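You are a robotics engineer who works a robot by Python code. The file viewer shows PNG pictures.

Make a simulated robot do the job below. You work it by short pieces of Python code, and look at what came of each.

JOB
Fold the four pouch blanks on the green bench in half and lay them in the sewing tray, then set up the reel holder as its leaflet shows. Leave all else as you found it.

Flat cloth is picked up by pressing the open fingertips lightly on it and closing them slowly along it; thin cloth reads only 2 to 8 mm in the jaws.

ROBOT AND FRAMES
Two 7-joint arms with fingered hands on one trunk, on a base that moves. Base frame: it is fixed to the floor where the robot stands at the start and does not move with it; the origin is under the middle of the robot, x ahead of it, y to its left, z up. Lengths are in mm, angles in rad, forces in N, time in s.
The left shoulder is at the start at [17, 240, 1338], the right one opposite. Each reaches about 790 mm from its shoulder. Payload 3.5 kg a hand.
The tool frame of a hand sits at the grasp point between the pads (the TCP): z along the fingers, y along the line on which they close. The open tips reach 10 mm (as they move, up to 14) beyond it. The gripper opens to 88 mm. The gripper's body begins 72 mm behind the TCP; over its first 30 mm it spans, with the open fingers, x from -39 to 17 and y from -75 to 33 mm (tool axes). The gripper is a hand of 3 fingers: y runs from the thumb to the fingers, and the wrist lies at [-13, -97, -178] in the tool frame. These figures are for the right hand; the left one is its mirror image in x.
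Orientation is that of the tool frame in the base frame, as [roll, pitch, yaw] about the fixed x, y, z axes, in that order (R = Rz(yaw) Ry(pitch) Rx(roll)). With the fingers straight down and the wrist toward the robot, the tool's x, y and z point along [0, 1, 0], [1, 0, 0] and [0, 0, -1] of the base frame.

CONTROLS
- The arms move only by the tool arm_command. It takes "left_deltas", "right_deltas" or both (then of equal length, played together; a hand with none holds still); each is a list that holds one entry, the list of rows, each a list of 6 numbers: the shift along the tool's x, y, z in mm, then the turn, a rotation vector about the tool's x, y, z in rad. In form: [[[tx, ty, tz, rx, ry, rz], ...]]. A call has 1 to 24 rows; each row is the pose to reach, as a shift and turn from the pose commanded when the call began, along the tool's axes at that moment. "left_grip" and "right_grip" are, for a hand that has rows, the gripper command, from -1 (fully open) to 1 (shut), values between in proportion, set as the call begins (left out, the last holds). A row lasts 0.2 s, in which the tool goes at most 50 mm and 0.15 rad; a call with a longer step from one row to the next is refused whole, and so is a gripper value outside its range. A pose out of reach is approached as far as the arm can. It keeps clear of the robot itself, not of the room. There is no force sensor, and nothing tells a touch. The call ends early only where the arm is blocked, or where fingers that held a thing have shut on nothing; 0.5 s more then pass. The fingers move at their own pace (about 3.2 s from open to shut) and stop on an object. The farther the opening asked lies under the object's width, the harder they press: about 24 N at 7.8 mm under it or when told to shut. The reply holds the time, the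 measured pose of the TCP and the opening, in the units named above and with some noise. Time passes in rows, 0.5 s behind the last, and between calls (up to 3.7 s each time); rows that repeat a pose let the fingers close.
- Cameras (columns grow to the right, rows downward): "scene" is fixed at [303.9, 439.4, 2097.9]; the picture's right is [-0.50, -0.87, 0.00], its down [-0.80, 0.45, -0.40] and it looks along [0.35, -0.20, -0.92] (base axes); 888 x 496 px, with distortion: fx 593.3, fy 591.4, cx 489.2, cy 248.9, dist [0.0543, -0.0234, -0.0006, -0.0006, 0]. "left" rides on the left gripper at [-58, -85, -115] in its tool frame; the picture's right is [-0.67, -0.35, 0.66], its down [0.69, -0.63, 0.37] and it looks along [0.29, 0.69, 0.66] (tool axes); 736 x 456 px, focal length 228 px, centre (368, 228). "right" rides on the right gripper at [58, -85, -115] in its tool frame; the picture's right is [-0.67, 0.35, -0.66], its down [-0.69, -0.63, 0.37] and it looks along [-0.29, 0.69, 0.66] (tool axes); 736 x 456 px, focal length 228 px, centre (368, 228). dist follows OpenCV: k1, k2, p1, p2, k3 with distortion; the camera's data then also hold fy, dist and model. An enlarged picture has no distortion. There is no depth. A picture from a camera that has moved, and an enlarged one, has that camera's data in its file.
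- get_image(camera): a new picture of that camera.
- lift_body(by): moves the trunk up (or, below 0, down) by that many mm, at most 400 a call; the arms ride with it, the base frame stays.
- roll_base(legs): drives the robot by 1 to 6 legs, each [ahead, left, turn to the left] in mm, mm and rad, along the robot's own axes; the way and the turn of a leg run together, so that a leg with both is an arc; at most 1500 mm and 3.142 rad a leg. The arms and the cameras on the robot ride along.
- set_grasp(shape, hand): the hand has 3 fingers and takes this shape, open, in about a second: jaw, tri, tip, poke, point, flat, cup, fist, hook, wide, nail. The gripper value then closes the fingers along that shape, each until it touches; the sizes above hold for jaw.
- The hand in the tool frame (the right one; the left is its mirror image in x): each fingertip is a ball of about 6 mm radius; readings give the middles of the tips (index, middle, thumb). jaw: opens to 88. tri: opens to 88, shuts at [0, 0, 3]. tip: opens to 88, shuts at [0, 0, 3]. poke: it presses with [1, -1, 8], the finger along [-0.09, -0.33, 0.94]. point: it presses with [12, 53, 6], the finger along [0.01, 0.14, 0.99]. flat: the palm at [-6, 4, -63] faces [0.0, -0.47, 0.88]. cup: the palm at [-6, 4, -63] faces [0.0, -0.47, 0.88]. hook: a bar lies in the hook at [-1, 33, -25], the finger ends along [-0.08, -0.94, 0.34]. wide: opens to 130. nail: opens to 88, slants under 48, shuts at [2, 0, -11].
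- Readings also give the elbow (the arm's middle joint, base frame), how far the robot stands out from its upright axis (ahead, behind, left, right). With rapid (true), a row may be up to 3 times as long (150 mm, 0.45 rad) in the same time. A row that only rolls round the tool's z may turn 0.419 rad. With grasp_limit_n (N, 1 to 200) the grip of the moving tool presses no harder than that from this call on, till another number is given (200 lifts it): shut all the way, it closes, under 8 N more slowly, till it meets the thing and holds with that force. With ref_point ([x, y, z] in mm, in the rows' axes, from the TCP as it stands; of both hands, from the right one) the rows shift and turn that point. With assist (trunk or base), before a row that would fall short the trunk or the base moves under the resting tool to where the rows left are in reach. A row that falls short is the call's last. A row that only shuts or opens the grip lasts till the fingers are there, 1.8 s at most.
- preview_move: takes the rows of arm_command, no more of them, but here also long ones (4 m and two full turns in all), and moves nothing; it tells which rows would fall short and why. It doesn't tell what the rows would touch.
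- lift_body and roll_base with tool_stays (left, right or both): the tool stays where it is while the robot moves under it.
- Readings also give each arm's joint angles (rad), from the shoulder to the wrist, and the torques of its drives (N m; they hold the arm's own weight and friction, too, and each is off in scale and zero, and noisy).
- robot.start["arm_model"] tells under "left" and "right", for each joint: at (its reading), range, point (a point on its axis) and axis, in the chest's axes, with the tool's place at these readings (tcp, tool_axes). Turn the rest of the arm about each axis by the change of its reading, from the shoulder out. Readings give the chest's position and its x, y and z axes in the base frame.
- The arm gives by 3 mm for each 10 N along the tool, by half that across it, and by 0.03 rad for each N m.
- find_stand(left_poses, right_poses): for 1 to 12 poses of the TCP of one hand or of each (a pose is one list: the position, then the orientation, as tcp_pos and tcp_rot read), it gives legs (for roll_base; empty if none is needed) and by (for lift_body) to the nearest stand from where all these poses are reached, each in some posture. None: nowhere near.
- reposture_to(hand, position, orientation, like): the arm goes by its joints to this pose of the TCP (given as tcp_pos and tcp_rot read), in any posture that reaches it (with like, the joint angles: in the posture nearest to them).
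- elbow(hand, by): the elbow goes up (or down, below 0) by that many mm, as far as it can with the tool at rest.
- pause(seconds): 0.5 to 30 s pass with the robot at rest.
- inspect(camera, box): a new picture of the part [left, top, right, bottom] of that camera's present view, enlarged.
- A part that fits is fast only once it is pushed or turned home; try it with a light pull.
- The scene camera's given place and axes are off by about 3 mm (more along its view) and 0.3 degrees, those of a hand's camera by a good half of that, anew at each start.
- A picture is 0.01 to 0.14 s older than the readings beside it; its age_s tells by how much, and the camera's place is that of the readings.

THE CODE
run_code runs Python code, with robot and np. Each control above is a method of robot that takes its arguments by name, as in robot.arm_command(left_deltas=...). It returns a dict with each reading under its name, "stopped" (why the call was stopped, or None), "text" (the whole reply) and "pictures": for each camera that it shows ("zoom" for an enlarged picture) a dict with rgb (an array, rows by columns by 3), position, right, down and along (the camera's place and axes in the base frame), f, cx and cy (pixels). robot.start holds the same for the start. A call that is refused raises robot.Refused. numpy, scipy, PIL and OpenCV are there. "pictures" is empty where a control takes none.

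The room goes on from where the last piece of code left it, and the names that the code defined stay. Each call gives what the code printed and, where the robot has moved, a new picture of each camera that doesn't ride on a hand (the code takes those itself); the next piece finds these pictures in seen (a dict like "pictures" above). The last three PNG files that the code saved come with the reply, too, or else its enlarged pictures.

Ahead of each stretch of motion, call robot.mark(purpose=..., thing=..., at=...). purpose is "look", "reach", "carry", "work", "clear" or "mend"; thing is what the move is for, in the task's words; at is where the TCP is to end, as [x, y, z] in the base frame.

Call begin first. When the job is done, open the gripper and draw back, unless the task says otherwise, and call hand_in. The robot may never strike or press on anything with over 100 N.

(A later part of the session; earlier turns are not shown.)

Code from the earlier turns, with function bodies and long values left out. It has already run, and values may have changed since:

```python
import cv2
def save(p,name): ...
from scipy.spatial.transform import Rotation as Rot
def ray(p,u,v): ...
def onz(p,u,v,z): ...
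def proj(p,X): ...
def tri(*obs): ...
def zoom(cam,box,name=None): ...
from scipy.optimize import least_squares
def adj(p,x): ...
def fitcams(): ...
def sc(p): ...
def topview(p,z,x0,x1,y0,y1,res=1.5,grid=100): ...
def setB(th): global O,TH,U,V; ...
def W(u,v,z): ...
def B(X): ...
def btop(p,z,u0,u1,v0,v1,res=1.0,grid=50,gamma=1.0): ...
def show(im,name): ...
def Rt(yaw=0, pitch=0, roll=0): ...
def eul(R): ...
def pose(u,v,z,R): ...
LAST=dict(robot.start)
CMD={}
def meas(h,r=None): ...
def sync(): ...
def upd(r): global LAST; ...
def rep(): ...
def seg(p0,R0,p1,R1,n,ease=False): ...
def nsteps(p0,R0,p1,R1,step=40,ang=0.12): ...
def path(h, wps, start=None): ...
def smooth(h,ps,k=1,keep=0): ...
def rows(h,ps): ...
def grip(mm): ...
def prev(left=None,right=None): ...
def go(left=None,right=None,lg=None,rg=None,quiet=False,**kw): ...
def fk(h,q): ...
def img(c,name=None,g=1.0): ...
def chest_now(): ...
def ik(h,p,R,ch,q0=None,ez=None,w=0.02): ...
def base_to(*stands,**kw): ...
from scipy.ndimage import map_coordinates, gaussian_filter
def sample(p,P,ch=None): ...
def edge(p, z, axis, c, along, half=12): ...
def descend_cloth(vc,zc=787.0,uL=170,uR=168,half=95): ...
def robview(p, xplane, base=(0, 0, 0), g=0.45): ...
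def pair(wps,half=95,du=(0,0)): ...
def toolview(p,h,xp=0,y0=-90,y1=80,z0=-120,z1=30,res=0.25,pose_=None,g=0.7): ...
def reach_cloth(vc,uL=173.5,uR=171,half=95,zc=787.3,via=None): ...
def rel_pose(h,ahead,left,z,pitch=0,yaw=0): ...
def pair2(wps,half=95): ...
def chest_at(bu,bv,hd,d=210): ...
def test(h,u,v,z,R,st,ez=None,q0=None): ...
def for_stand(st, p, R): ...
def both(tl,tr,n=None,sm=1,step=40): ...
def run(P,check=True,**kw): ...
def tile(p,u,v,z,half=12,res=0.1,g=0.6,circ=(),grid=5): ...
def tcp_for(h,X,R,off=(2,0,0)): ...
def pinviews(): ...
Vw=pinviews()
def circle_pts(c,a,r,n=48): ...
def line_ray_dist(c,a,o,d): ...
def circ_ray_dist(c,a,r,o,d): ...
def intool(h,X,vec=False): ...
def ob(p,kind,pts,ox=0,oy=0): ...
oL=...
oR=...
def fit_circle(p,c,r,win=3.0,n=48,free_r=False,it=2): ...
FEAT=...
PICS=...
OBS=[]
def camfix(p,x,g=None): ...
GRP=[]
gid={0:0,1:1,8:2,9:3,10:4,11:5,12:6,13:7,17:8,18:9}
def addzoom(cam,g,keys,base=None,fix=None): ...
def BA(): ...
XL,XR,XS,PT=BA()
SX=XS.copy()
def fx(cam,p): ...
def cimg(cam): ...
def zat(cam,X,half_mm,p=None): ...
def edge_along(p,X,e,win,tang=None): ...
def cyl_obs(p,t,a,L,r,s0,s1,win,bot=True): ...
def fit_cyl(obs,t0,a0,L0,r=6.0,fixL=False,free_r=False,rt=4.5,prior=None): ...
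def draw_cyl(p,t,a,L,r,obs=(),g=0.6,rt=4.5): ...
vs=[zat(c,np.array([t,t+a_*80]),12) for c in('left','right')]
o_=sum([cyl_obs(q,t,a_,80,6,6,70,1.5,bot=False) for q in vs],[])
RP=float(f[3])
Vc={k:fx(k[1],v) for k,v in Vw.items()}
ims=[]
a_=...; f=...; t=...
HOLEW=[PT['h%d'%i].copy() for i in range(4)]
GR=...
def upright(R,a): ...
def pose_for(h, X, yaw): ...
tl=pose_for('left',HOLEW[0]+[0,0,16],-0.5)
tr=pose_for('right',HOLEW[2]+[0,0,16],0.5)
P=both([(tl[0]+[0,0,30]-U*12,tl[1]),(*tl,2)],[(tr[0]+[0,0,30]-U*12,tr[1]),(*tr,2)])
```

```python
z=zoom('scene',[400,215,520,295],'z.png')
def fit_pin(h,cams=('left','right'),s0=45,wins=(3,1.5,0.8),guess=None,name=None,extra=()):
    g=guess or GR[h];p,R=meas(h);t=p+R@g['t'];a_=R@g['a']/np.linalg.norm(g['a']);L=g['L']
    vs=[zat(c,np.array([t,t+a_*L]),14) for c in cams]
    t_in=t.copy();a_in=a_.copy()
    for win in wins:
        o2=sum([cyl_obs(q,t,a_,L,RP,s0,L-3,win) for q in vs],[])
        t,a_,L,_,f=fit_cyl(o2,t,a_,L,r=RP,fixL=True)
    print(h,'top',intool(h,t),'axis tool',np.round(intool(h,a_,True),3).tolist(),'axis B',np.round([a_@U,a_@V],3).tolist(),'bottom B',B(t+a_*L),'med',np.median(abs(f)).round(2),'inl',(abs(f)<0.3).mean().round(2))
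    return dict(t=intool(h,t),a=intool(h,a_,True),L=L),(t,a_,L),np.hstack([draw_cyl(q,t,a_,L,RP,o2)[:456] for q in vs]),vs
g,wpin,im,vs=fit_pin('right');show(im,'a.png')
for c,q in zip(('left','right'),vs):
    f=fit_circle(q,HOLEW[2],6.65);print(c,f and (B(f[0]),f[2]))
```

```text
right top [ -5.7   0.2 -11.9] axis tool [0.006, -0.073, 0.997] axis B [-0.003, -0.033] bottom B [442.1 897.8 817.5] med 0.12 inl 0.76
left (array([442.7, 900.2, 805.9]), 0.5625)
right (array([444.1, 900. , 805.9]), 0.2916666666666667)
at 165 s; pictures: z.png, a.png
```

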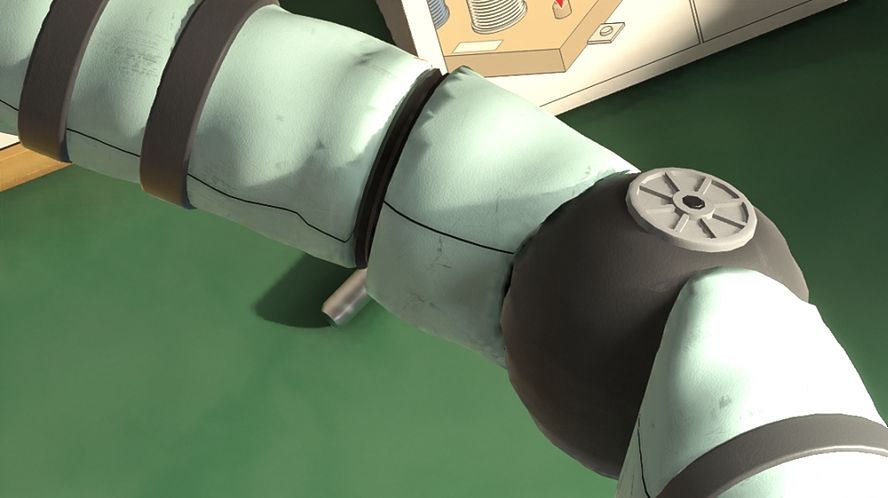

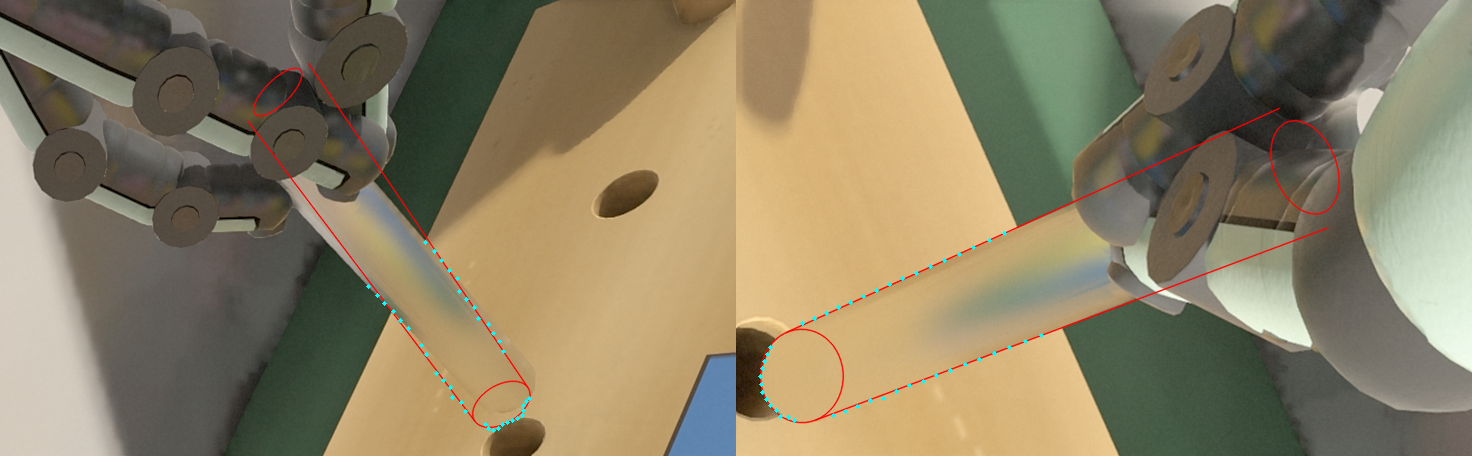

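```python
def enh(rgb,clip=4):
    lab=cv2.cvtColor(cv2.GaussianBlur(rgb,(0,0),1.0),cv2.COLOR_RGB2LAB);lab[...,0]=cv2.createCLAHE(clip,(4,4)).apply(lab[...,0])
    for c in(1,2): m=cv2.GaussianBlur(lab[...,c].astype(float),(0,0),40);lab[...,c]=np.clip(m+2.5*(lab[...,c]-m),0,255)
    return cv2.cvtColor(lab,cv2.COLOR_LAB2RGB)
zsx=zat('scene',np.array([wpin[0],wpin[0]+wpin[1]*100]),20)
show(np.hstack([enh(q['rgb']) for q in vs]),'a.png');save(zsx,'b.png')
```

```text
at 165 s; pictures: a.png, b.png
```

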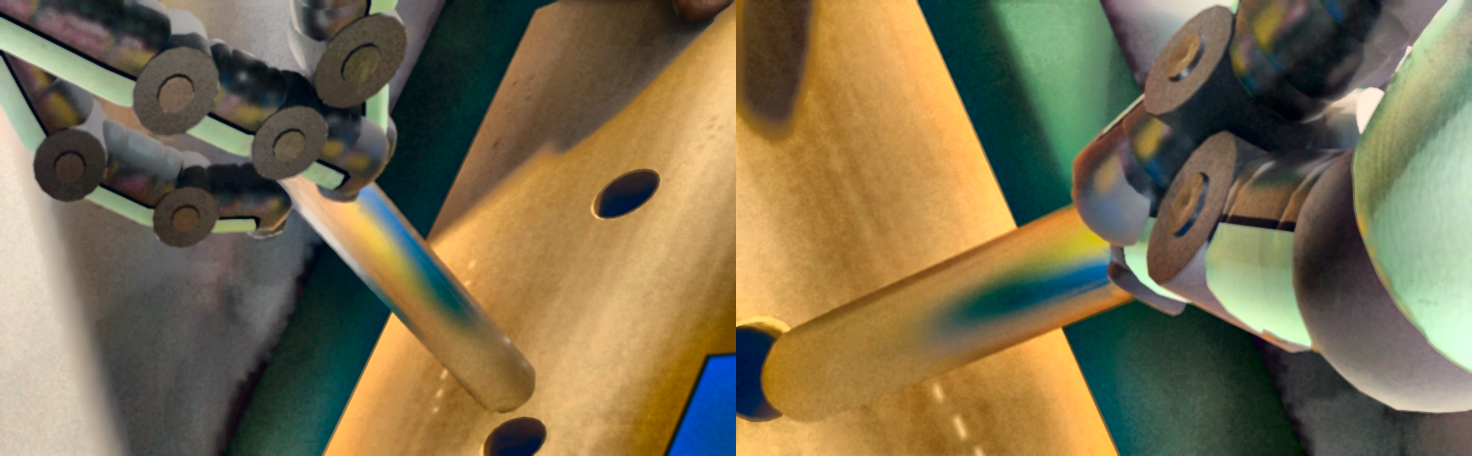

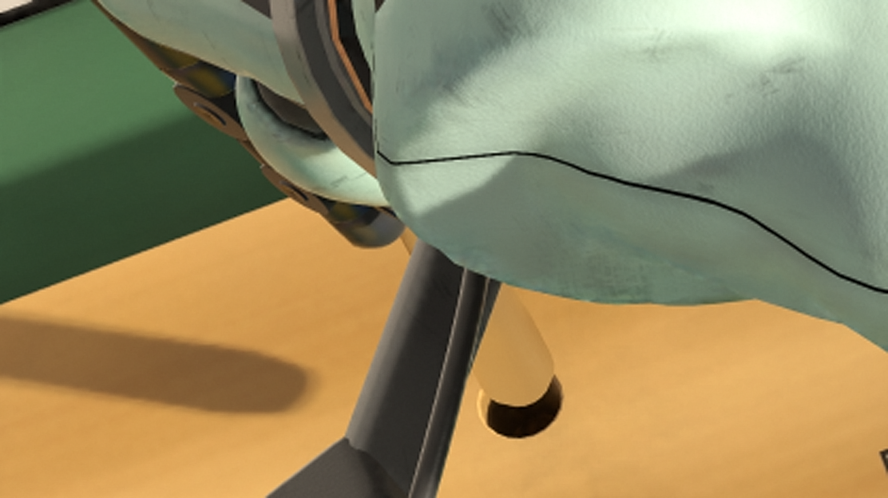

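```python
CH=2.6
def fit_cyl(obs,t0,a0,L0,r=6.0,fixL=False,free_r=False,rt=4.5,prior=None,ch=CH):
    Rr=[(k,*ray(p,*uv)) for p,k,uv in obs]
    def un(x):
        a=np.array([x[3],x[4],-1.0]);a/=np.linalg.norm(a);return x[:3],a,(L0 if fixL else x[5]),(x[6] if free_r else r)
    def res(x):
        t,a,L,rr=un(x);out=[]
        for k,o,d in Rr:
            if k=='side': out.append(abs(line_ray_dist(t,a,o,d))-rr)
            elif k=='bot': out.append(min(circ_ray_dist(t+a*L,a,rr,o,d),circ_ray_dist(t+a*(L+ch),a,rt,o,d) if ch else 99)*abs(d@a))
            elif k=='top': out.append(circ_ray_dist(t,a,rt,o,d)*abs(d@a))
            elif k=='topc': out+=list(2*((t-o)-d*((t-o)@d)))
        out+=[0.01*(x[5]-L0),0.01*(x[6]-r)]+list(0.003*(x[:3]-t0))
        if prior: out+=list(prior(t,a,L))
        return out
    s_=least_squares(res,list(t0)+[a0[0]/-a0[2],a0[1]/-a0[2],L0,r],x_scale=[1,1,1,.01,.01,1,.2],loss='soft_l1',f_scale=0.5)
    s_=least_squares(res,s_.x,loss='cauchy',f_scale=0.2,x_scale=[1,1,1,.01,.01,1,.2])
    return (*un(s_.x),s_.fun)
o_=ob(vs[0],'side',[(285,188),(380,300),(470,392),(378,185),(450,267),(522,357)])+ob(vs[0],'bot',[(535,380),(527,401),(505,412)])\
 +ob(vs[1],'side',[(1070,206),(940,265),(800,327),(1125,303),(1062,327),(830,415)],736)+ob(vs[1],'bot',[(762,378),(768,352),(772,405)],736)+ob(vs[1],'top',[(1357,118),(1368,89)],736)
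t,a_,L,_,f=fit_cyl(o_,wpin[0]+[0,0,4],wpin[1],94,r=RP);print(intool('right',t),np.round([a_@U,a_@V],3).tolist(),L,'bottom',B(t+a_*L),np.round(f,2).tolist())
o2=[x for x in o_ if x[1]=='top']+sum([cyl_obs(q,t,a_,L,RP,35,L-3,0.8) for q in vs],[])
t,a_,L,_,f=fit_cyl(o2,t,a_,L,r=RP);print(intool('right',t),np.round([a_@U,a_@V],3).tolist(),L,'bottom',B(t+a_*L),np.median(abs(f)))
GR['right']=dict(t=intool('right',t),a=intool('right',a_,True),L=L)
show(np.hstack([draw_cyl(q,t,a_,L,RP,o2) for q in vs]),'a.png');show(draw_cyl(zsx,t,a_,L,RP),'b.png')
HH={}
for c in('left','right'):
    for i in range(4):
        q=zat(c,HOLEW[i],14);f=fit_circle(q,HOLEW[i],6.65,win=1.5)
        if f: HH[c,i]=f;print(c,i,B(f[0]),round(f[2],2))
```

```text
[ -8.5   4.7 -18.4] [-0.089, -0.026] 95.7823483562111 bottom [438.8 898.1 823.3] [-0.06, 0.53, -0.58, -0.47, 0.16, 0.0, 0.2, 0.33, -0.0, -0.07, -0.12, 0.0, -0.1, -0.15, -0.38, -0.11, -0.04, -0.3, 0.0, -0.04, 0.02, 0.0, 0.01, -0.0, 0.01]
[ -9.4   6.  -16.9] [-0.115, -0.021] 93.38452927809736 bottom [438.1 898.5 824.6] 0.04261175187050936
left 0 [ 442.7 1040.1  805.9] 0.92
left 1 [442.6 970.2 805.9] 0.88
left 2 [442.6 900.3 805.9] 0.83
left 3 [442.5 830.3 805.9] 0.88
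right 0 [ 443.6 1040.5  805.9] 0.94
right 1 [443.5 970.3 805.9] 0.9
right 2 [443.5 900.1 805.9] 0.67
right 3 [443.3 829.9 805.9] 0.81
at 165 s; pictures: a.png, b.png
```

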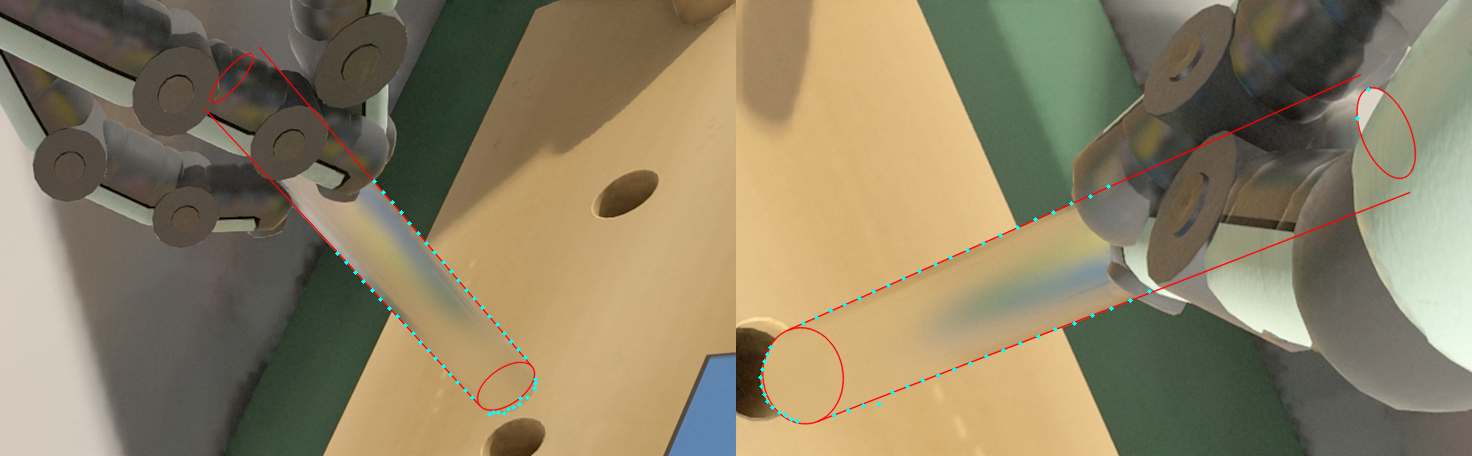

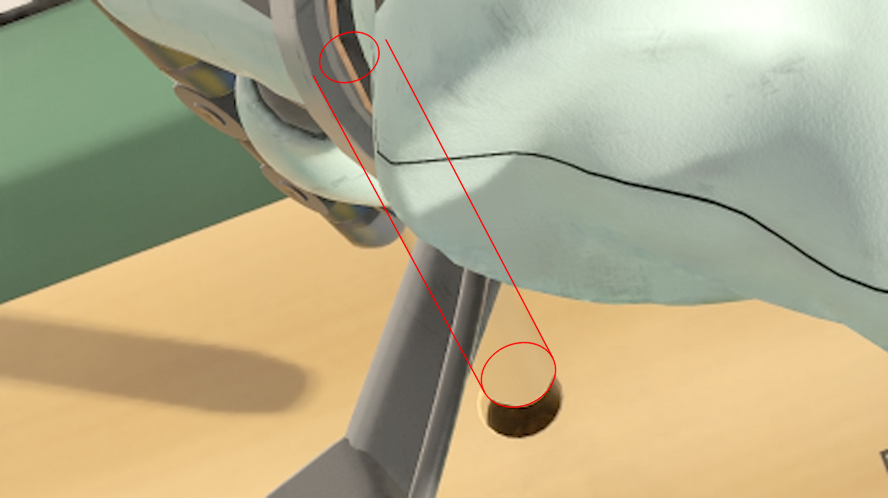

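```python
for i in range(4): HOLEW[i]=W(443.05,[1040.3,970.25,900.2,830.1][i],805.9)
robot.mark(purpose='carry',thing='pin for hole 3',at=[float(x) for x in pose_for('right',HOLEW[2]+[0,0,-15],0.5)[0]])
P={'right':[pose_for('right',HOLEW[2]+[0,0,dz],0.5) for dz in(12,7,4,0,-5)]}
P['right'][0]=seg(*CMD['right'],*P['right'][0],3)[1]
r=go(right=P['right'])
print(LAST['right_fingertips'])
vs=[zat(c,np.array([HOLEW[2],HOLEW[2]+[0,0,90]]),16) for c in('left','right')]
show(np.hstack([enh(q['rgb'],2) for q in vs]),'a.png')
```

```text
left B [ 438.6 1039.1  896.5] err [-0.5  0.2  0.5] rot err [ 3. -1.  0.] open 0.0 elbow [  90. 1254. 1064.] q [0.94, 0.54, -0.74, 1.23, 1.06, -0.99, 0.43]
right B [436.6 907.1 881.6] err [0.1 1.2 5.6] rot err [-1. -6. -1.] open 0.0 elbow [ 111.  654. 1063.] q [1.03, 0.33, -0.87, 1.11, 0.78, -0.96, 0.7]
t 166.6 base [-196.3  916.1] 0.009 chest [-203.3  917.7 1213.8] bow 0.075 out [680.0, 260.0, 410.0, 340.0] travel [-289.0, 165.0] stopped None
[[4.1, -7.3, 0.1], [-9.2, 10.9, 3.8], [-2.9, -6.6, 2.1]]
at 167 s; pictures: scene, a.png
```

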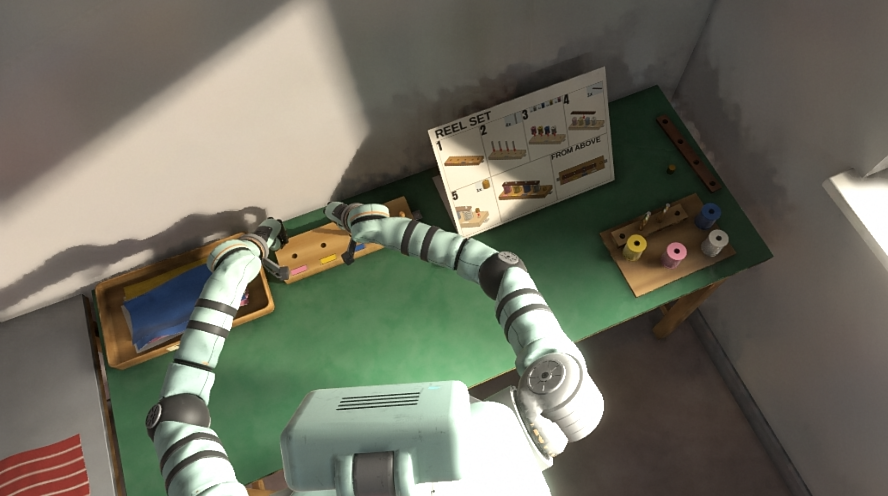

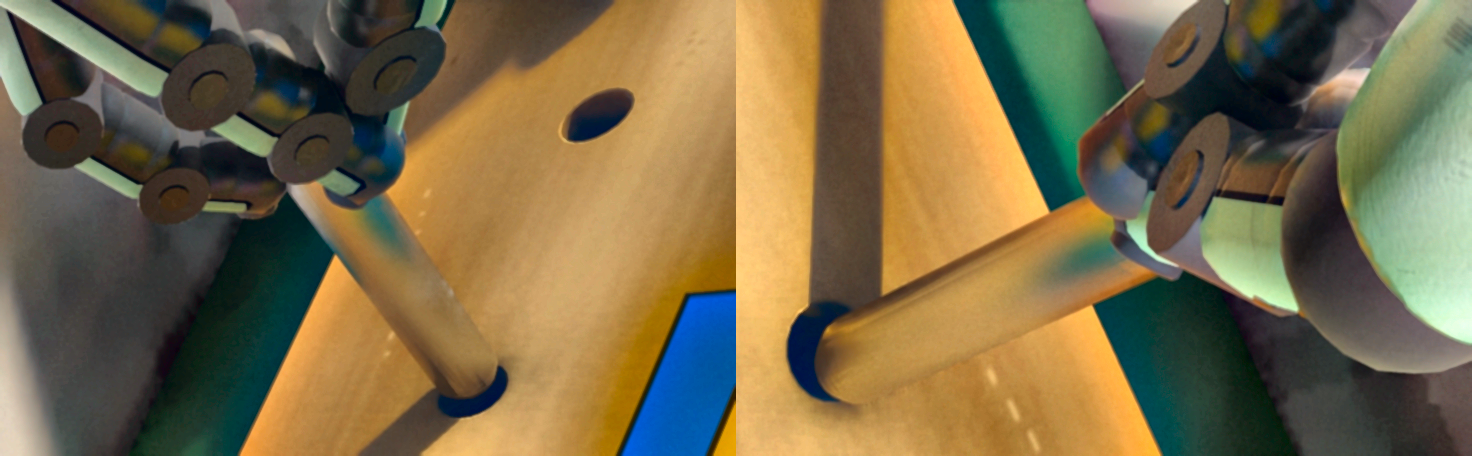

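```python
o_=ob(vs[0],'side',[(290,192),(335,256),(430,385),(390,200),(440,270),(492,347)])+ob(vs[0],'bot',[(497,372),(485,392),(462,399)])\
 +ob(vs[1],'side',[(1080,200),(950,260),(850,310),(1145,283),(1095,304),(900,390)],736)+ob(vs[1],'bot',[(815,358),(822,335),(825,385)],736)
p,R=meas('right');g=GR['right']
t,a_,L,_,f=fit_cyl(o_,p+R@g['t'],R@g['a'],93.4,r=RP,fixL=True);print(intool('right',t),np.round([a_@U,a_@V],3).tolist(),'bottom',B(t+a_*L),np.round(f,2).tolist())
o2=sum([cyl_obs(q,t,a_,L,RP,35,L-3,0.8) for q in vs],[])
t,a_,L,_,f=fit_cyl(o2,t,a_,L,r=RP,fixL=True);print(intool('right',t),np.round(intool('right',a_,True),3).tolist(),np.round([a_@U,a_@V],3).tolist(),'bottom',B(t+a_*L),np.median(abs(f)),'old',g)
show(np.hstack([draw_cyl(q,t,a_,L,RP,o2) for q in vs]),'a.png')
```

```text
[-10.5   5.9 -18.6] [0.017, -0.029] bottom [444.8 897.7 808.3] [-0.06, 0.15, 0.01, -0.01, 0.6, 0.93, 0.69, 0.78, 0.05, -0.08, 0.22, 0.02, -0.01, -0.02, 0.46, 0.0, -0.18, -0.11, 0.0, 0.0, 0.0, -0.0, 0.01]
[ -9.9   6.3 -19.1] [0.034, -0.18, 0.983] [0.01, -0.038] bottom [444.1 897.5 808.8] 0.03465173448149539 old {'t': array([ -9.4,   6. , -16.9]), 'a': array([ 0.1, -0.2,  1. ]), 'L': np.float64(93.38452927809736)}
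at 167 s; pictures: a.png
```

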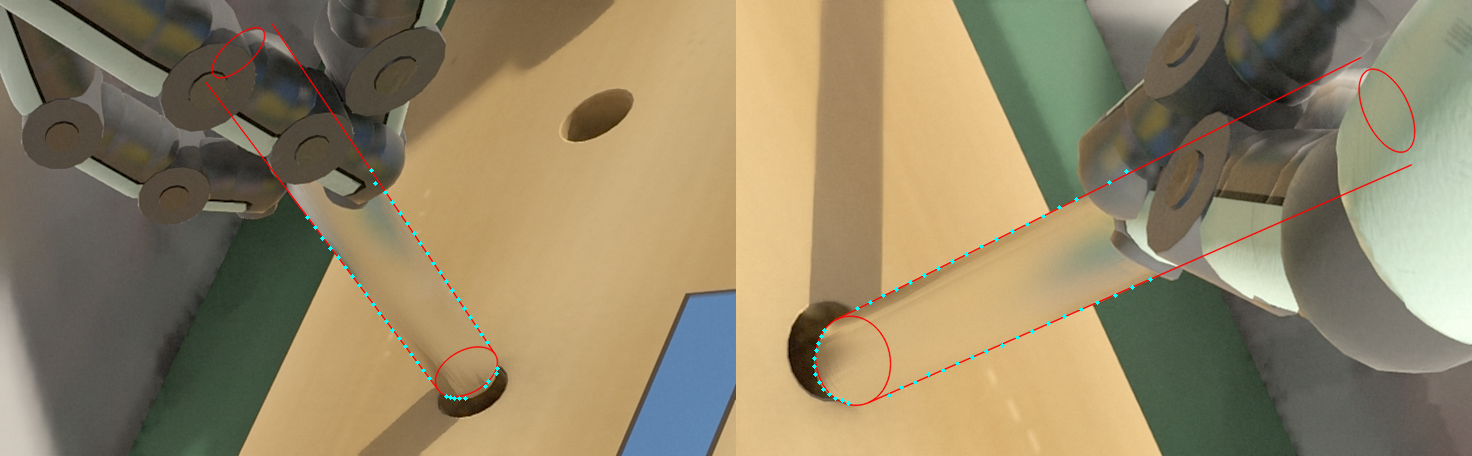

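```python
GR['right']=dict(t=intool('right',t),a=intool('right',a_,True),L=L)
def pose_keep(h,X,R=None):
    g=GR[h];R=CMD[h][1] if R is None else R;return np.array(X)-R@(g['t']+g['a']/np.linalg.norm(g['a'])*g['L']),R
P={'right':[pose_keep('right',HOLEW[2]+W(*d)-W(0,0,0)) for d in((0.8,-2,4.5),(0,0,4.8),(0,0,3.5),(0,0,0),(0,0,-4))]}
r=go(right=P['right'])
print(LAST['right_fingertips'])
vs=[zat(c,np.array([HOLEW[2],HOLEW[2]+[0,0,90]]),16) for c in('left','right')]
show(np.hstack([enh(q['rgb'],2) for q in vs]),'a.png')
```

```text
left B [ 439.7 1038.6  895.8] err [ 0.5 -0.3 -0.2] rot err [4. 1. 0.] open 0.0 elbow [  90. 1255. 1064.] q [0.94, 0.54, -0.74, 1.23, 1.06, -0.99, 0.44]
right B [435.9 909.5 875.2] err [-0.  -0.3  0.5] rot err [-2. -1. -2.] open 0.0 elbow [ 110.  656. 1060.] q [1.02, 0.32, -0.88, 1.1, 0.77, -0.95, 0.7]
t 168.8 base [-196.3  916.1] 0.009 chest [-200.7  917.2 1213.5] bow 0.078 out [670.0, 260.0, 410.0, 340.0] travel [-289.0, 165.0] stopped None
[[5.4, -4.9, 0.3], [-9.3, 3.6, 2.7], [-2.5, -1.0, -0.9]]
at 169 s; pictures: scene, a.png
```

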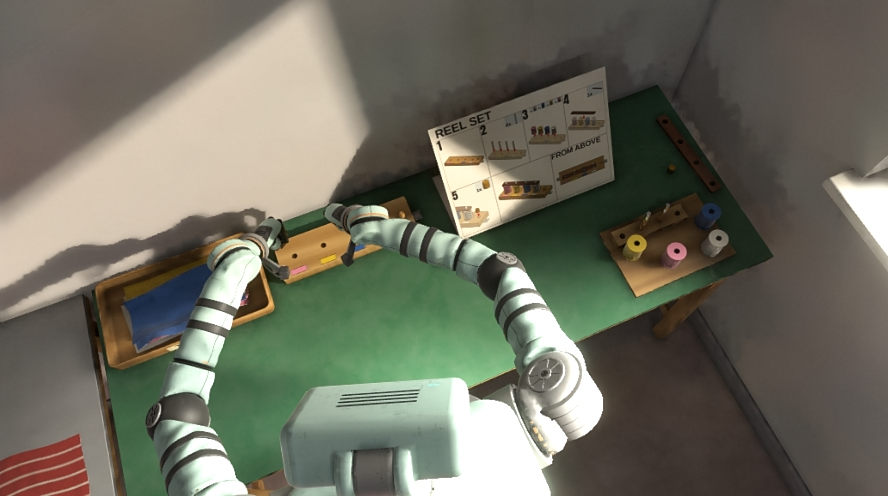

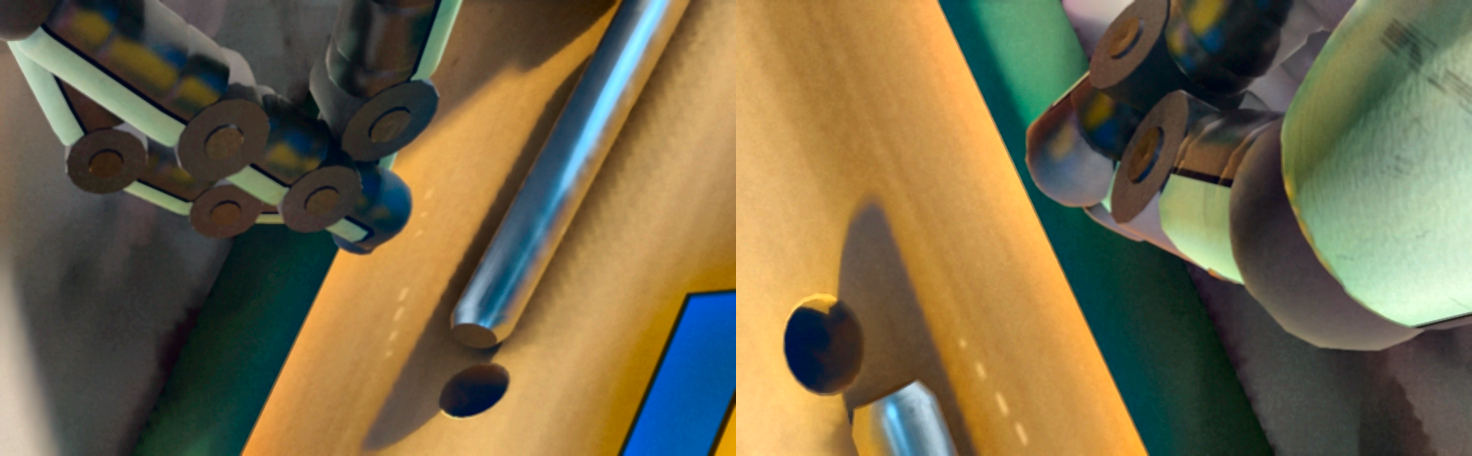

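```python
za=zat('left',np.array([W(443,900,810),W(443,760,810)]),30);zb=zat('right',np.array([W(443,900,810),W(443,760,810)]),30)
zs2=fx('scene',zoom('scene',[330,185,480,285],'c.png'))
show(np.hstack([btop(za,812,390,500,750,920,0.3,10,0.8),btop(zb,812,390,500,750,920,0.3,10,0.8)]),'a.png')
a9=cimg('left');b9=cimg('right');show(np.hstack([a9['rgb'],b9['rgb']]),'b.png')
print(B(onz(zs2,*proj(zs2,onz(sc(z),328,318,786)),786)))
```

```text
[290.8 732.3 786. ]
at 169 s; pictures: c.png, a.png, b.png
```

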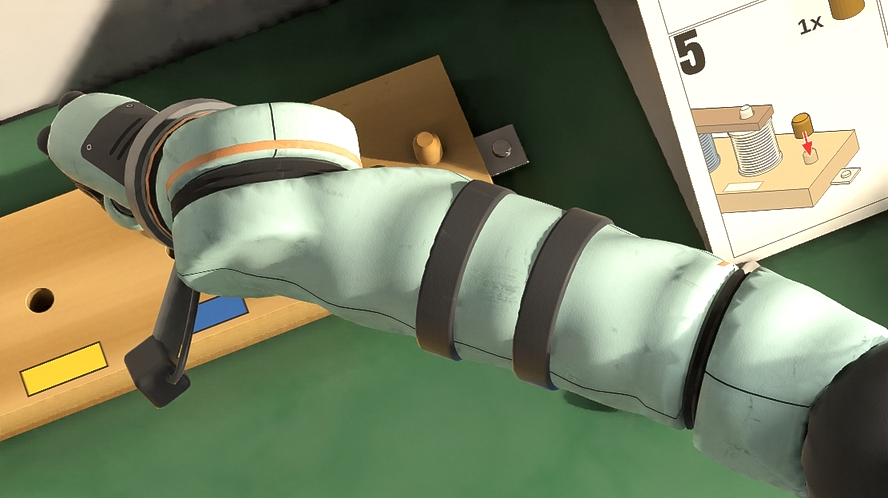

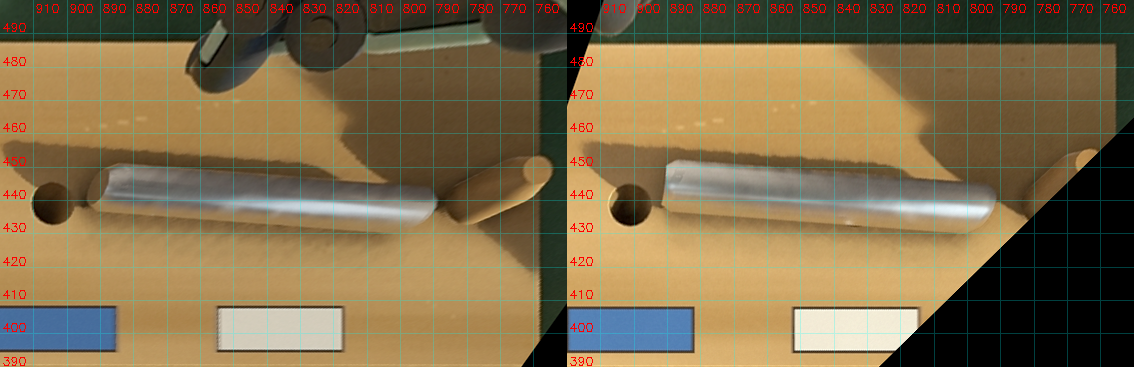

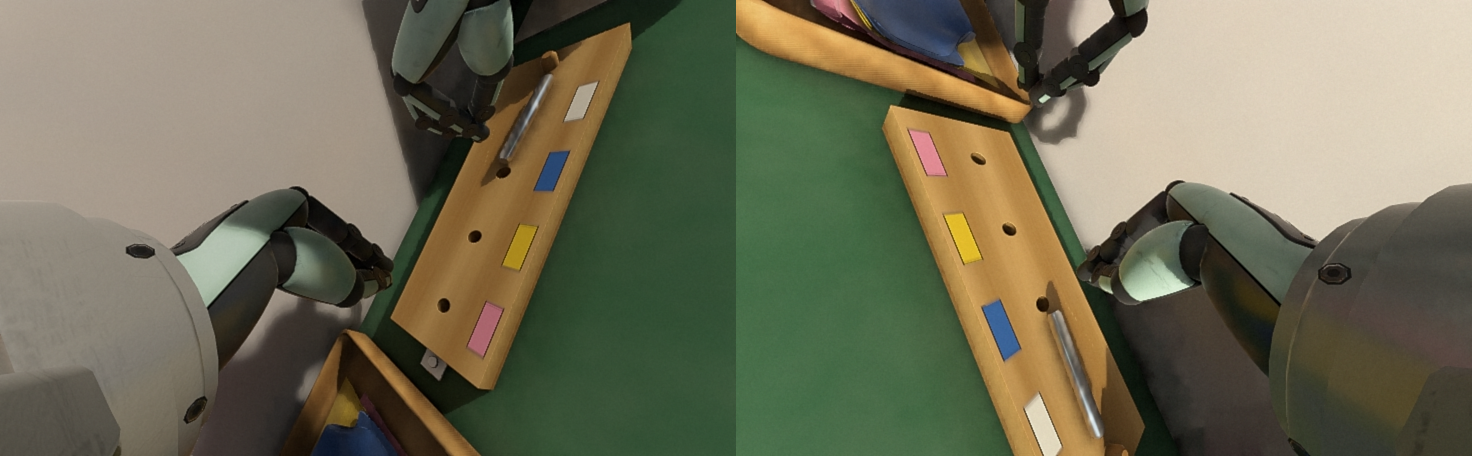

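```python
def lying_fit(vs,e0,e1,r=5.97,wins=(2.5,1.0),zfix=None):
    # e0,e1: rough end centres of a lying pin; returns a point on its axis and its direction
    c=(e0+e1)/2;a=(e1-e0)/np.linalg.norm(e1-e0);Lh=np.linalg.norm(e1-e0)/2
    for win in wins:
        obs=sum([cyl_obs(q,c-a*Lh,a,2*Lh,r,8,2*Lh-8,win,bot=False) for q in vs],[]);Rr=[ray(q,*uv) for q,k,uv in obs]
        n=np.cross([0,0,1],a);n/=np.linalg.norm(n)
        def un(x):
            aa=a+n*x[1];return c+n*x[0],aa/np.linalg.norm(aa)
        s_=least_squares(lambda x:[abs(line_ray_dist(*un(x),o,d))-r for o,d in Rr],[0,0],loss='cauchy',f_scale=0.25,x_scale=[1,.02]);c,a=un(s_.x)
    return c,a,float(np.median(abs(s_.fun))),obs
cB,aB,m,o_=lying_fit([za,zb],W(436.5,793,811.9),W(445.5,889,811.9));print(B(cB),aB@U,aB@V,m)
print('left end',B(tri((za,*proj(za,W(444.5,890.5,811.9))),(zb,*proj(zb,W(445,890,811.9))))[0]))
eA0=onz(sc(z),328,318,786);eA1=onz(sc(z),366,280,786);print('A',B(eA0),B(eA1))
def Rhs(h,psi,phi=0):
    zz=U*np.cos(psi)+V*np.sin(psi);zz=zz*np.cos(phi)+np.array([0,0,-np.sin(phi)]);up=np.array([0,0,1.])-zz*zz[2];up/=np.linalg.norm(up)
    xx=up if h=='right' else -up
    return np.stack([xx,np.cross(zz,xx),zz],1)
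st=(-196.3,916.1,0.009)
for d in(120,210):
    test('right',443,861,815,Rt(-0.09),st+(d,))
    for psi in(0.6,0.9,1.2):
        for v_ in(900,830): test('right',441,v_,860,Rhs('right',psi),st+(d,),q0=[0.8,0.4,-0.6,1.0,0.5,-0.9,-0.5])
```

```text
[440.6 841.  811.9] 0.07695488526280517 0.9970345759471879 0.1558329379191723
left end [445.1 890.  811.4]
A [290.8 732.2 786. ] [299.6 713.1 786. ]
right (443, 861, 815) (-196.3, 916.1, 0.009, 120) err 0.0 q [1.04, 0.16, -0.81, 0.76, 0.61, -1.14, 1.26] elbow [ 111.  703. 1057.]
right (441, 900, 860) (-196.3, 916.1, 0.009, 120) err 0.0 q [0.62, -0.19, -0.22, 0.7, 0.84, 0.71, 0.44] elbow [  8. 761. 970.]
right (441, 830, 860) (-196.3, 916.1, 0.009, 120) err 0.0 q [0.49, -0.07, -0.19, 0.92, 0.92, 0.54, 0.46] elbow [-14. 719. 947.]
right (441, 900, 860) (-196.3, 916.1, 0.009, 120) err 0.0 q [0.62, 0.04, -0.51, 0.79, 0.89, 0.48, 0.81] elbow [ 22. 701. 966.]
right (441, 830, 860) (-196.3, 916.1, 0.009, 120) err 0.0 q [0.56, 0.22, -0.55, 0.93, 0.94, 0.43, 0.91] elbow [ 12. 646. 961.]
right (441, 900, 860) (-196.3, 916.1, 0.009, 120) err 0.0 q [0.73, -0.2, 0.56, 0.63, 1.92, -0.76, -0.51] elbow [ 35. 751. 985.]
right (441, 830, 860) (-196.3, 916.1, 0.009, 120) err 0.0 q [0.66, -0.09, 0.5, 0.72, 1.92, -0.84, -0.33] elbow [ 28. 715. 972.]
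right (443, 861, 815) (-196.3, 916.1, 0.009, 210) err 0.0 q [1.06, 0.28, -0.63, 1.27, 0.74, -1.66, 1.39] elbow [135. 666. 949.]
right (441, 900, 860) (-196.3, 916.1, 0.009, 210) err 0.0 q [0.46, -0.35, -0.05, 1.36, 1.41, 0.37, -0.35] elbow [-35. 795. 851.]
right (441, 830, 860) (-196.3, 916.1, 0.009, 210) err 0.0 q [0.41, -0.14, -0.12, 1.49, 1.82, 0.39, -0.58] elbow [-37. 734. 832.]
right (441, 900, 860) (-196.3, 916.1, 0.009, 210) err 0.0 q [0.55, 0.14, -0.45, 1.42, 2.04, 0.41, -0.41] elbow [ 12. 667. 845.]
right (441, 830, 860) (-196.3, 916.1, 0.009, 210) err 0.0 q [0.45, -0.26, 0.23, 1.5, 1.01, -0.39, 0.47] elbow [-33. 761. 840.]
right (441, 900, 860) (-196.3, 916.1, 0.009, 210) err 0.0 q [0.54, -0.05, -0.02, 1.34, 1.36, -0.43, 0.43] elbow [  5. 712. 844.]
right (441, 830, 860) (-196.3, 916.1, 0.009, 210) err 0.0 q [0.51, 0.09, 0.02, 1.38, 1.53, -0.52, 0.42] elbow [  1. 667. 840.]
at 169 s; pictures: none, as the robot has not moved
```

```python
Rb=Rt(-0.077);gp=cB+aB*20.7;gp[2]=814.4
tp=gp-Rb@np.array([-1.5,0,0])
robot.mark(purpose='mend',thing='pin lying on the holder',at=[float(x) for x in tp])
P={'right':smooth('right',path('right',[(tp+[0,0,32],Rb,6),(tp+[0,0,12],None,2)]))+path('right',[(tp+[0,0,3],Rb,1),(tp,Rb,1)],start=(tp+[0,0,12],Rb))}
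r=run(P,rg=grip(28),grasp_limit_n=7)
print(LAST['right_fingertips'])
vs=[zat(c,np.array([cB-aB*48,cB+aB*48]),16) for c in('left','right')]
show(np.hstack([q['rgb'] for q in vs]),'a.png')
c2,a2_,m,o_=lying_fit(vs,cB-aB*48,cB+aB*48);print('pin in tool',intool('right',c2),np.round(intool('right',a2_,True),3).tolist(),m)
```

```text
left B [ 438.9 1038.9  896.2] err [-0.2 -0.   0.2] rot err [ 3. -1.  0.] open 0.0 elbow [  90. 1255. 1064.] q [0.94, 0.54, -0.74, 1.23, 1.06, -0.99, 0.44]
right B [442.  862.4 816.2] err [-0.3 -0.8  1.8] rot err [ 0.  2. -2.] open 26.5 elbow [ 106.  703. 1053.] q [1.03, 0.15, -0.76, 0.78, 0.58, -1.16, 1.23]
t 171.2 base [-196.3  916.1] 0.009 chest [-201.8  917.4 1213.6] bow 0.077 out [690.0, 260.0, 410.0, 300.0] travel [-289.0, 165.0] stopped None
[[5.9, 20.1, 3.6], [-9.1, 19.8, 3.7], [0.4, -20.3, 2.7]]
pin in tool [-21.4   0.2   4.3] [1.0, -0.005, 0.0] 0.2820061529196076
at 171 s; pictures: scene, a.png
```

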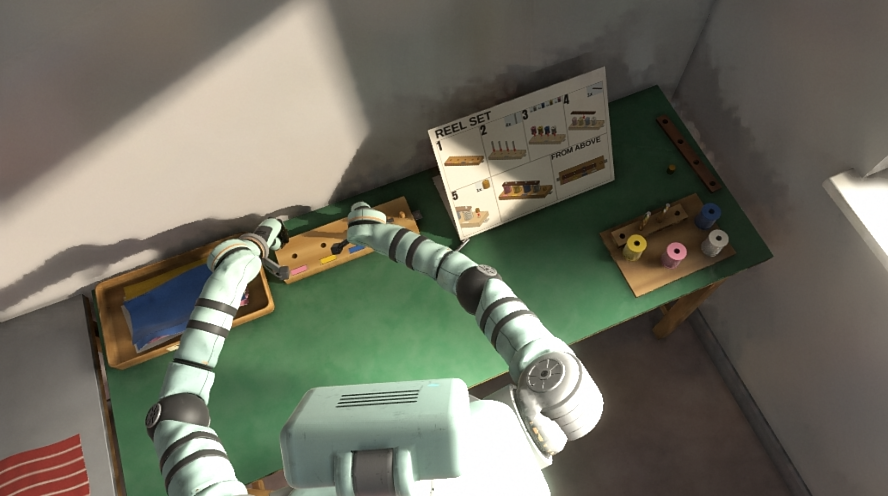

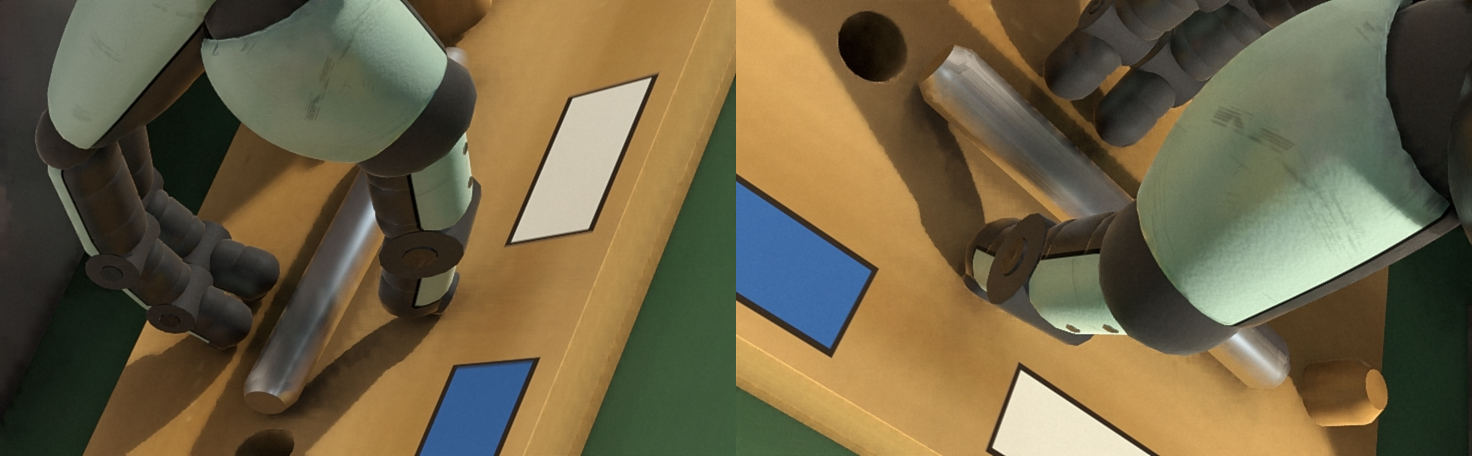

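```python
p0=CMD['right'][0]+[0,0,1.2]
r=go(right=[(p0,Rb)]*8,rg=1,grasp_limit_n=7)
print(LAST['right_fingertips'])
vs=[zat(c,np.array([cB-aB*48,cB+aB*48]),16) for c in('left','right')]
show(np.hstack([q['rgb'] for q in vs]),'a.png')
```

```text
left B [ 439.2 1039.   895.9] err [ 0.1  0.1 -0.1] rot err [ 3. -1.  0.] open 0.0 elbow [  90. 1255. 1064.] q [0.94, 0.54, -0.74, 1.23, 1.06, -0.99, 0.44]
right B [442.3 862.5 816.1] err [ 0.  -0.7  0.5] rot err [ 0.  2. -2.] open 6.7 elbow [ 106.  703. 1053.] q [1.03, 0.15, -0.76, 0.78, 0.59, -1.16, 1.23]
t 173.6 base [-196.3  916.1] 0.009 chest [-201.5  917.6 1213.6] bow 0.077 out [680.0, 260.0, 410.0, 300.0] travel [-289.0, 165.0] stopped None
[[6.0, 7.1, 3.3], [-10.1, 9.2, 2.9], [0.1, -10.7, 2.7]]
at 174 s; pictures: scene, a.png
```

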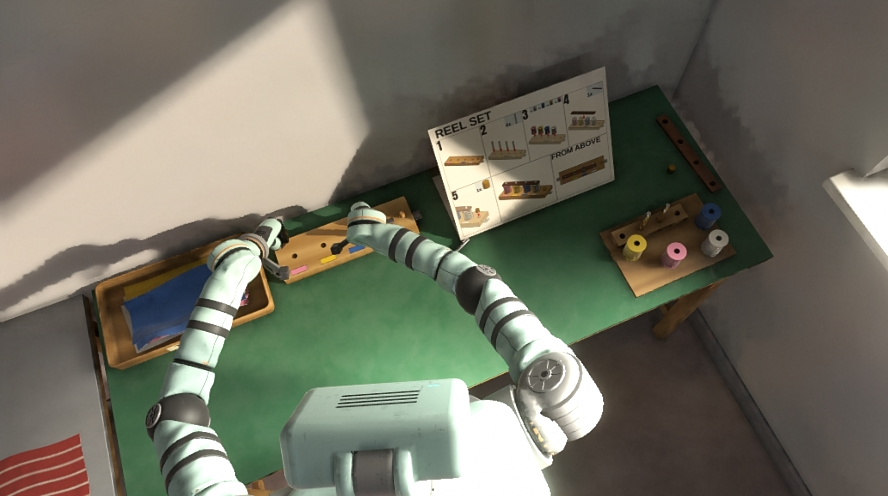

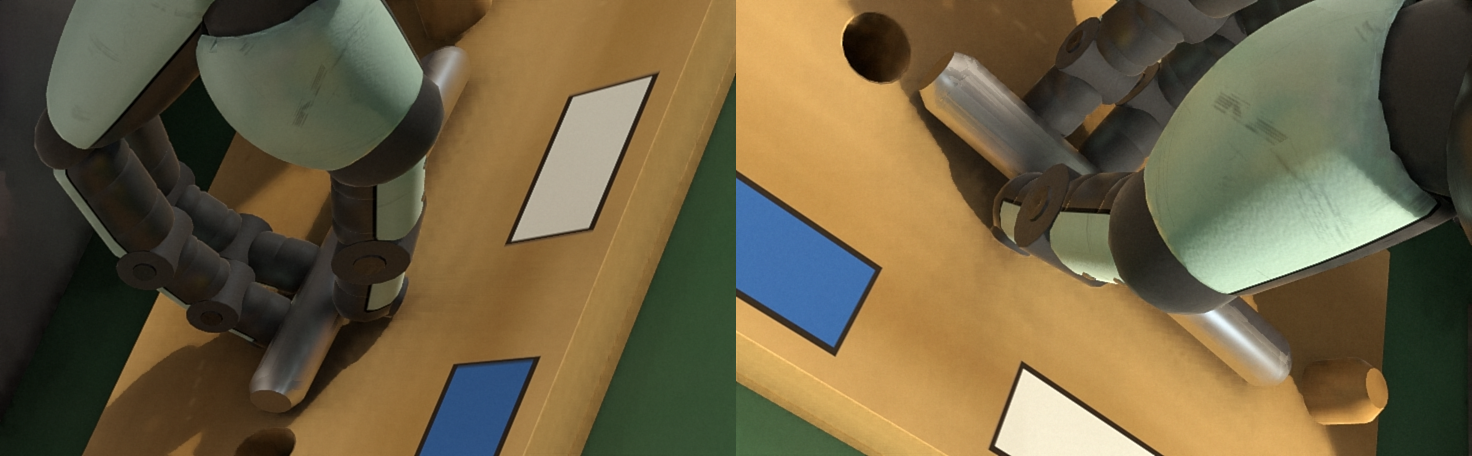

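```python
p0=CMD['right'][0]
r=go(right=[(p0+[0,0,d],Rb) for d in(4,10,16)])
print(LAST['right_fingertips'])
vs=[zat(c,np.array([cB-aB*48,cB+aB*48])+[0,0,15],18) for c in('left','right')]
show(np.hstack([q['rgb'] for q in vs]),'a.png')
zA=fx('scene',zoom('scene',[425,220,495,275],'z.png'))
```

```text
left B [ 439.3 1038.9  895.8] err [ 0.2 -0.1 -0.2] rot err [4. 1. 0.] open 0.0 elbow [  90. 1255. 1064.] q [0.94, 0.54, -0.74, 1.23, 1.06, -0.99, 0.44]
right B [442.5 861.9 830.9] err [ 0.3 -1.2 -0.7] rot err [ 0.  2. -2.] open 6.7 elbow [ 106.  697. 1053.] q [1.02, 0.17, -0.74, 0.85, 0.61, -1.23, 1.24]
t 174.5 base [-196.3  916.1] 0.009 chest [-201.1  917.4 1213.5] bow 0.078 out [680.0, 260.0, 410.0, 300.0] travel [-289.0, 165.0] stopped None
[[6.0, 7.1, 3.3], [-10.1, 9.2, 2.9], [0.1, -10.7, 2.7]]
at 175 s; pictures: scene, a.png, z.png
```

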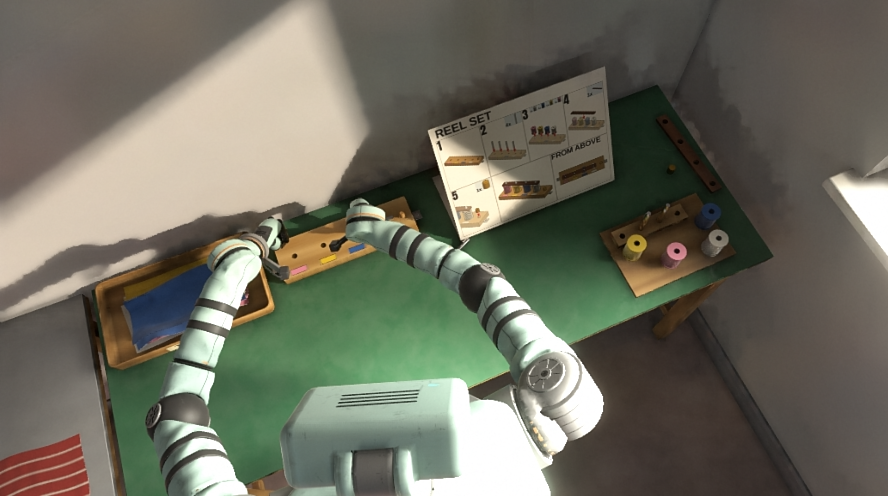

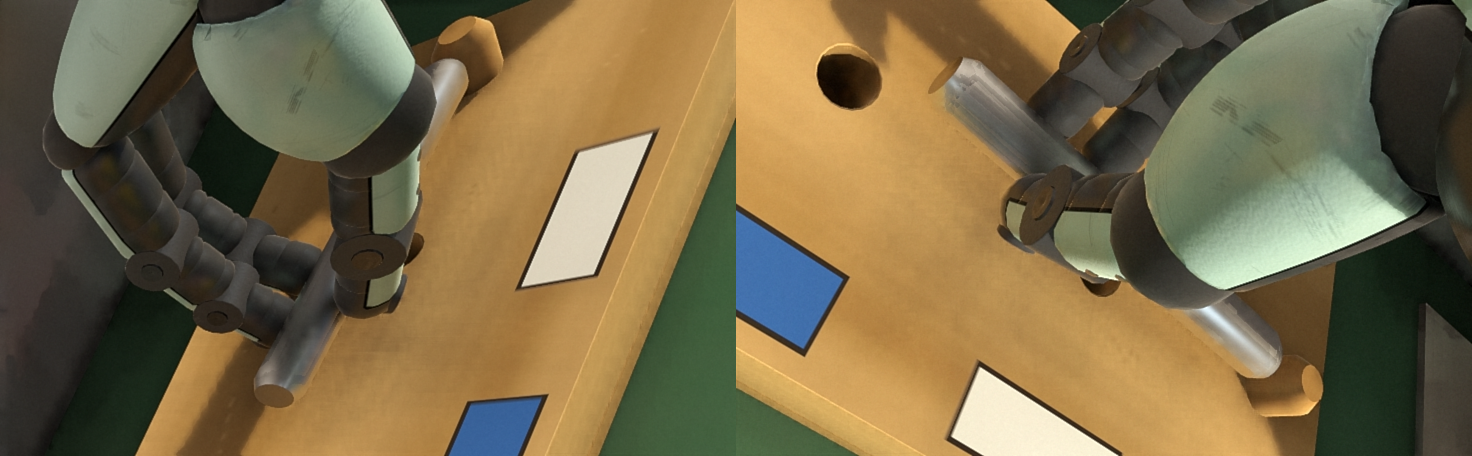

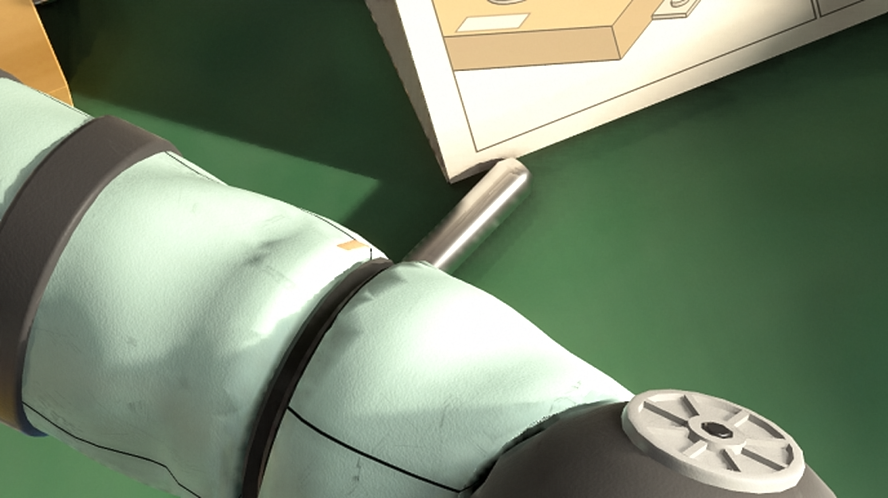

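```python
def simulate(h,ps,d=None):
    q=np.array(LAST[h+'_joint angles']);ch=chest_now();out=[]
    for p,R in ps:
        q,e,el=ik(h,p,R,ch,q);out.append((e,q.copy(),el))
    for e,q,el in out[::max(1,len(out)//6)]+out[-1:]: print('err %.1f'%e,q.round(2).tolist(),el.round())
GR['right']=dict(t=np.array([27.5,-0.7,4.3]),a=np.array([-1.,0,0]),L=93.6)
def pose_R(h,X,R):
    g=GR[h];R=upright(R,g['a']);return np.array(X)-R@(g['t']+g['a']/np.linalg.norm(g['a'])*g['L']),R
tp,Rp=pose_R('right',HOLEW[2]+[0,0,14],Rhs('right',1.2))
p0,R0=CMD['right'];n=14
ps=seg(p0,R0,tp,Rp,n,ease=False)
zs_=np.interp(np.arange(1,n+1),[0,3,7,11,14],[p0[2],868,895,897,tp[2]])
ps=[(np.array([p[0],p[1],z_]),R) for (p,R),z_ in zip(ps,zs_)]
print([round((p+R@[-70,0,4])[2]) for p,R in ps]);simulate('right',ps)
r=prev(right=ps)
```

```text
[832, 836, 841, 841, 841, 842, 843, 838, 835, 832, 830, 824, 820, 816]
err 0.0 [0.98, 0.22, -0.7, 0.96, 0.63, -1.2, 1.26] [ 104.  681. 1045.]
err 0.0 [0.9, 0.28, -0.63, 1.12, 0.67, -1.11, 1.29] [  92.  654. 1030.]
err 0.0 [0.82, 0.31, -0.57, 1.2, 0.68, -0.95, 1.31] [  77.  638. 1016.]
err 0.0 [0.75, 0.32, -0.52, 1.24, 0.7, -0.76, 1.3] [  61.  629. 1002.]
err 0.0 [0.69, 0.31, -0.51, 1.21, 0.74, -0.5, 1.24] [ 48. 627. 990.]
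err 0.0 [0.68, 0.33, -0.6, 1.13, 0.84, -0.18, 1.18] [ 45. 623. 989.]
err 0.0 [0.74, 0.35, -0.82, 0.97, 0.82, 0.25, 1.3] [ 57. 626. 998.]
err 0.0 [0.77, 0.31, -0.89, 0.85, 0.77, 0.45, 1.38] [  62.  640. 1000.]
every row is in reach
right fingertips at the last pose, as now bent (base frame): [[997.0, 427.0, 892.0], [998.0, 426.0, 876.0], [980.0, 435.0, 886.0]]
at 175 s; pictures: scene
```

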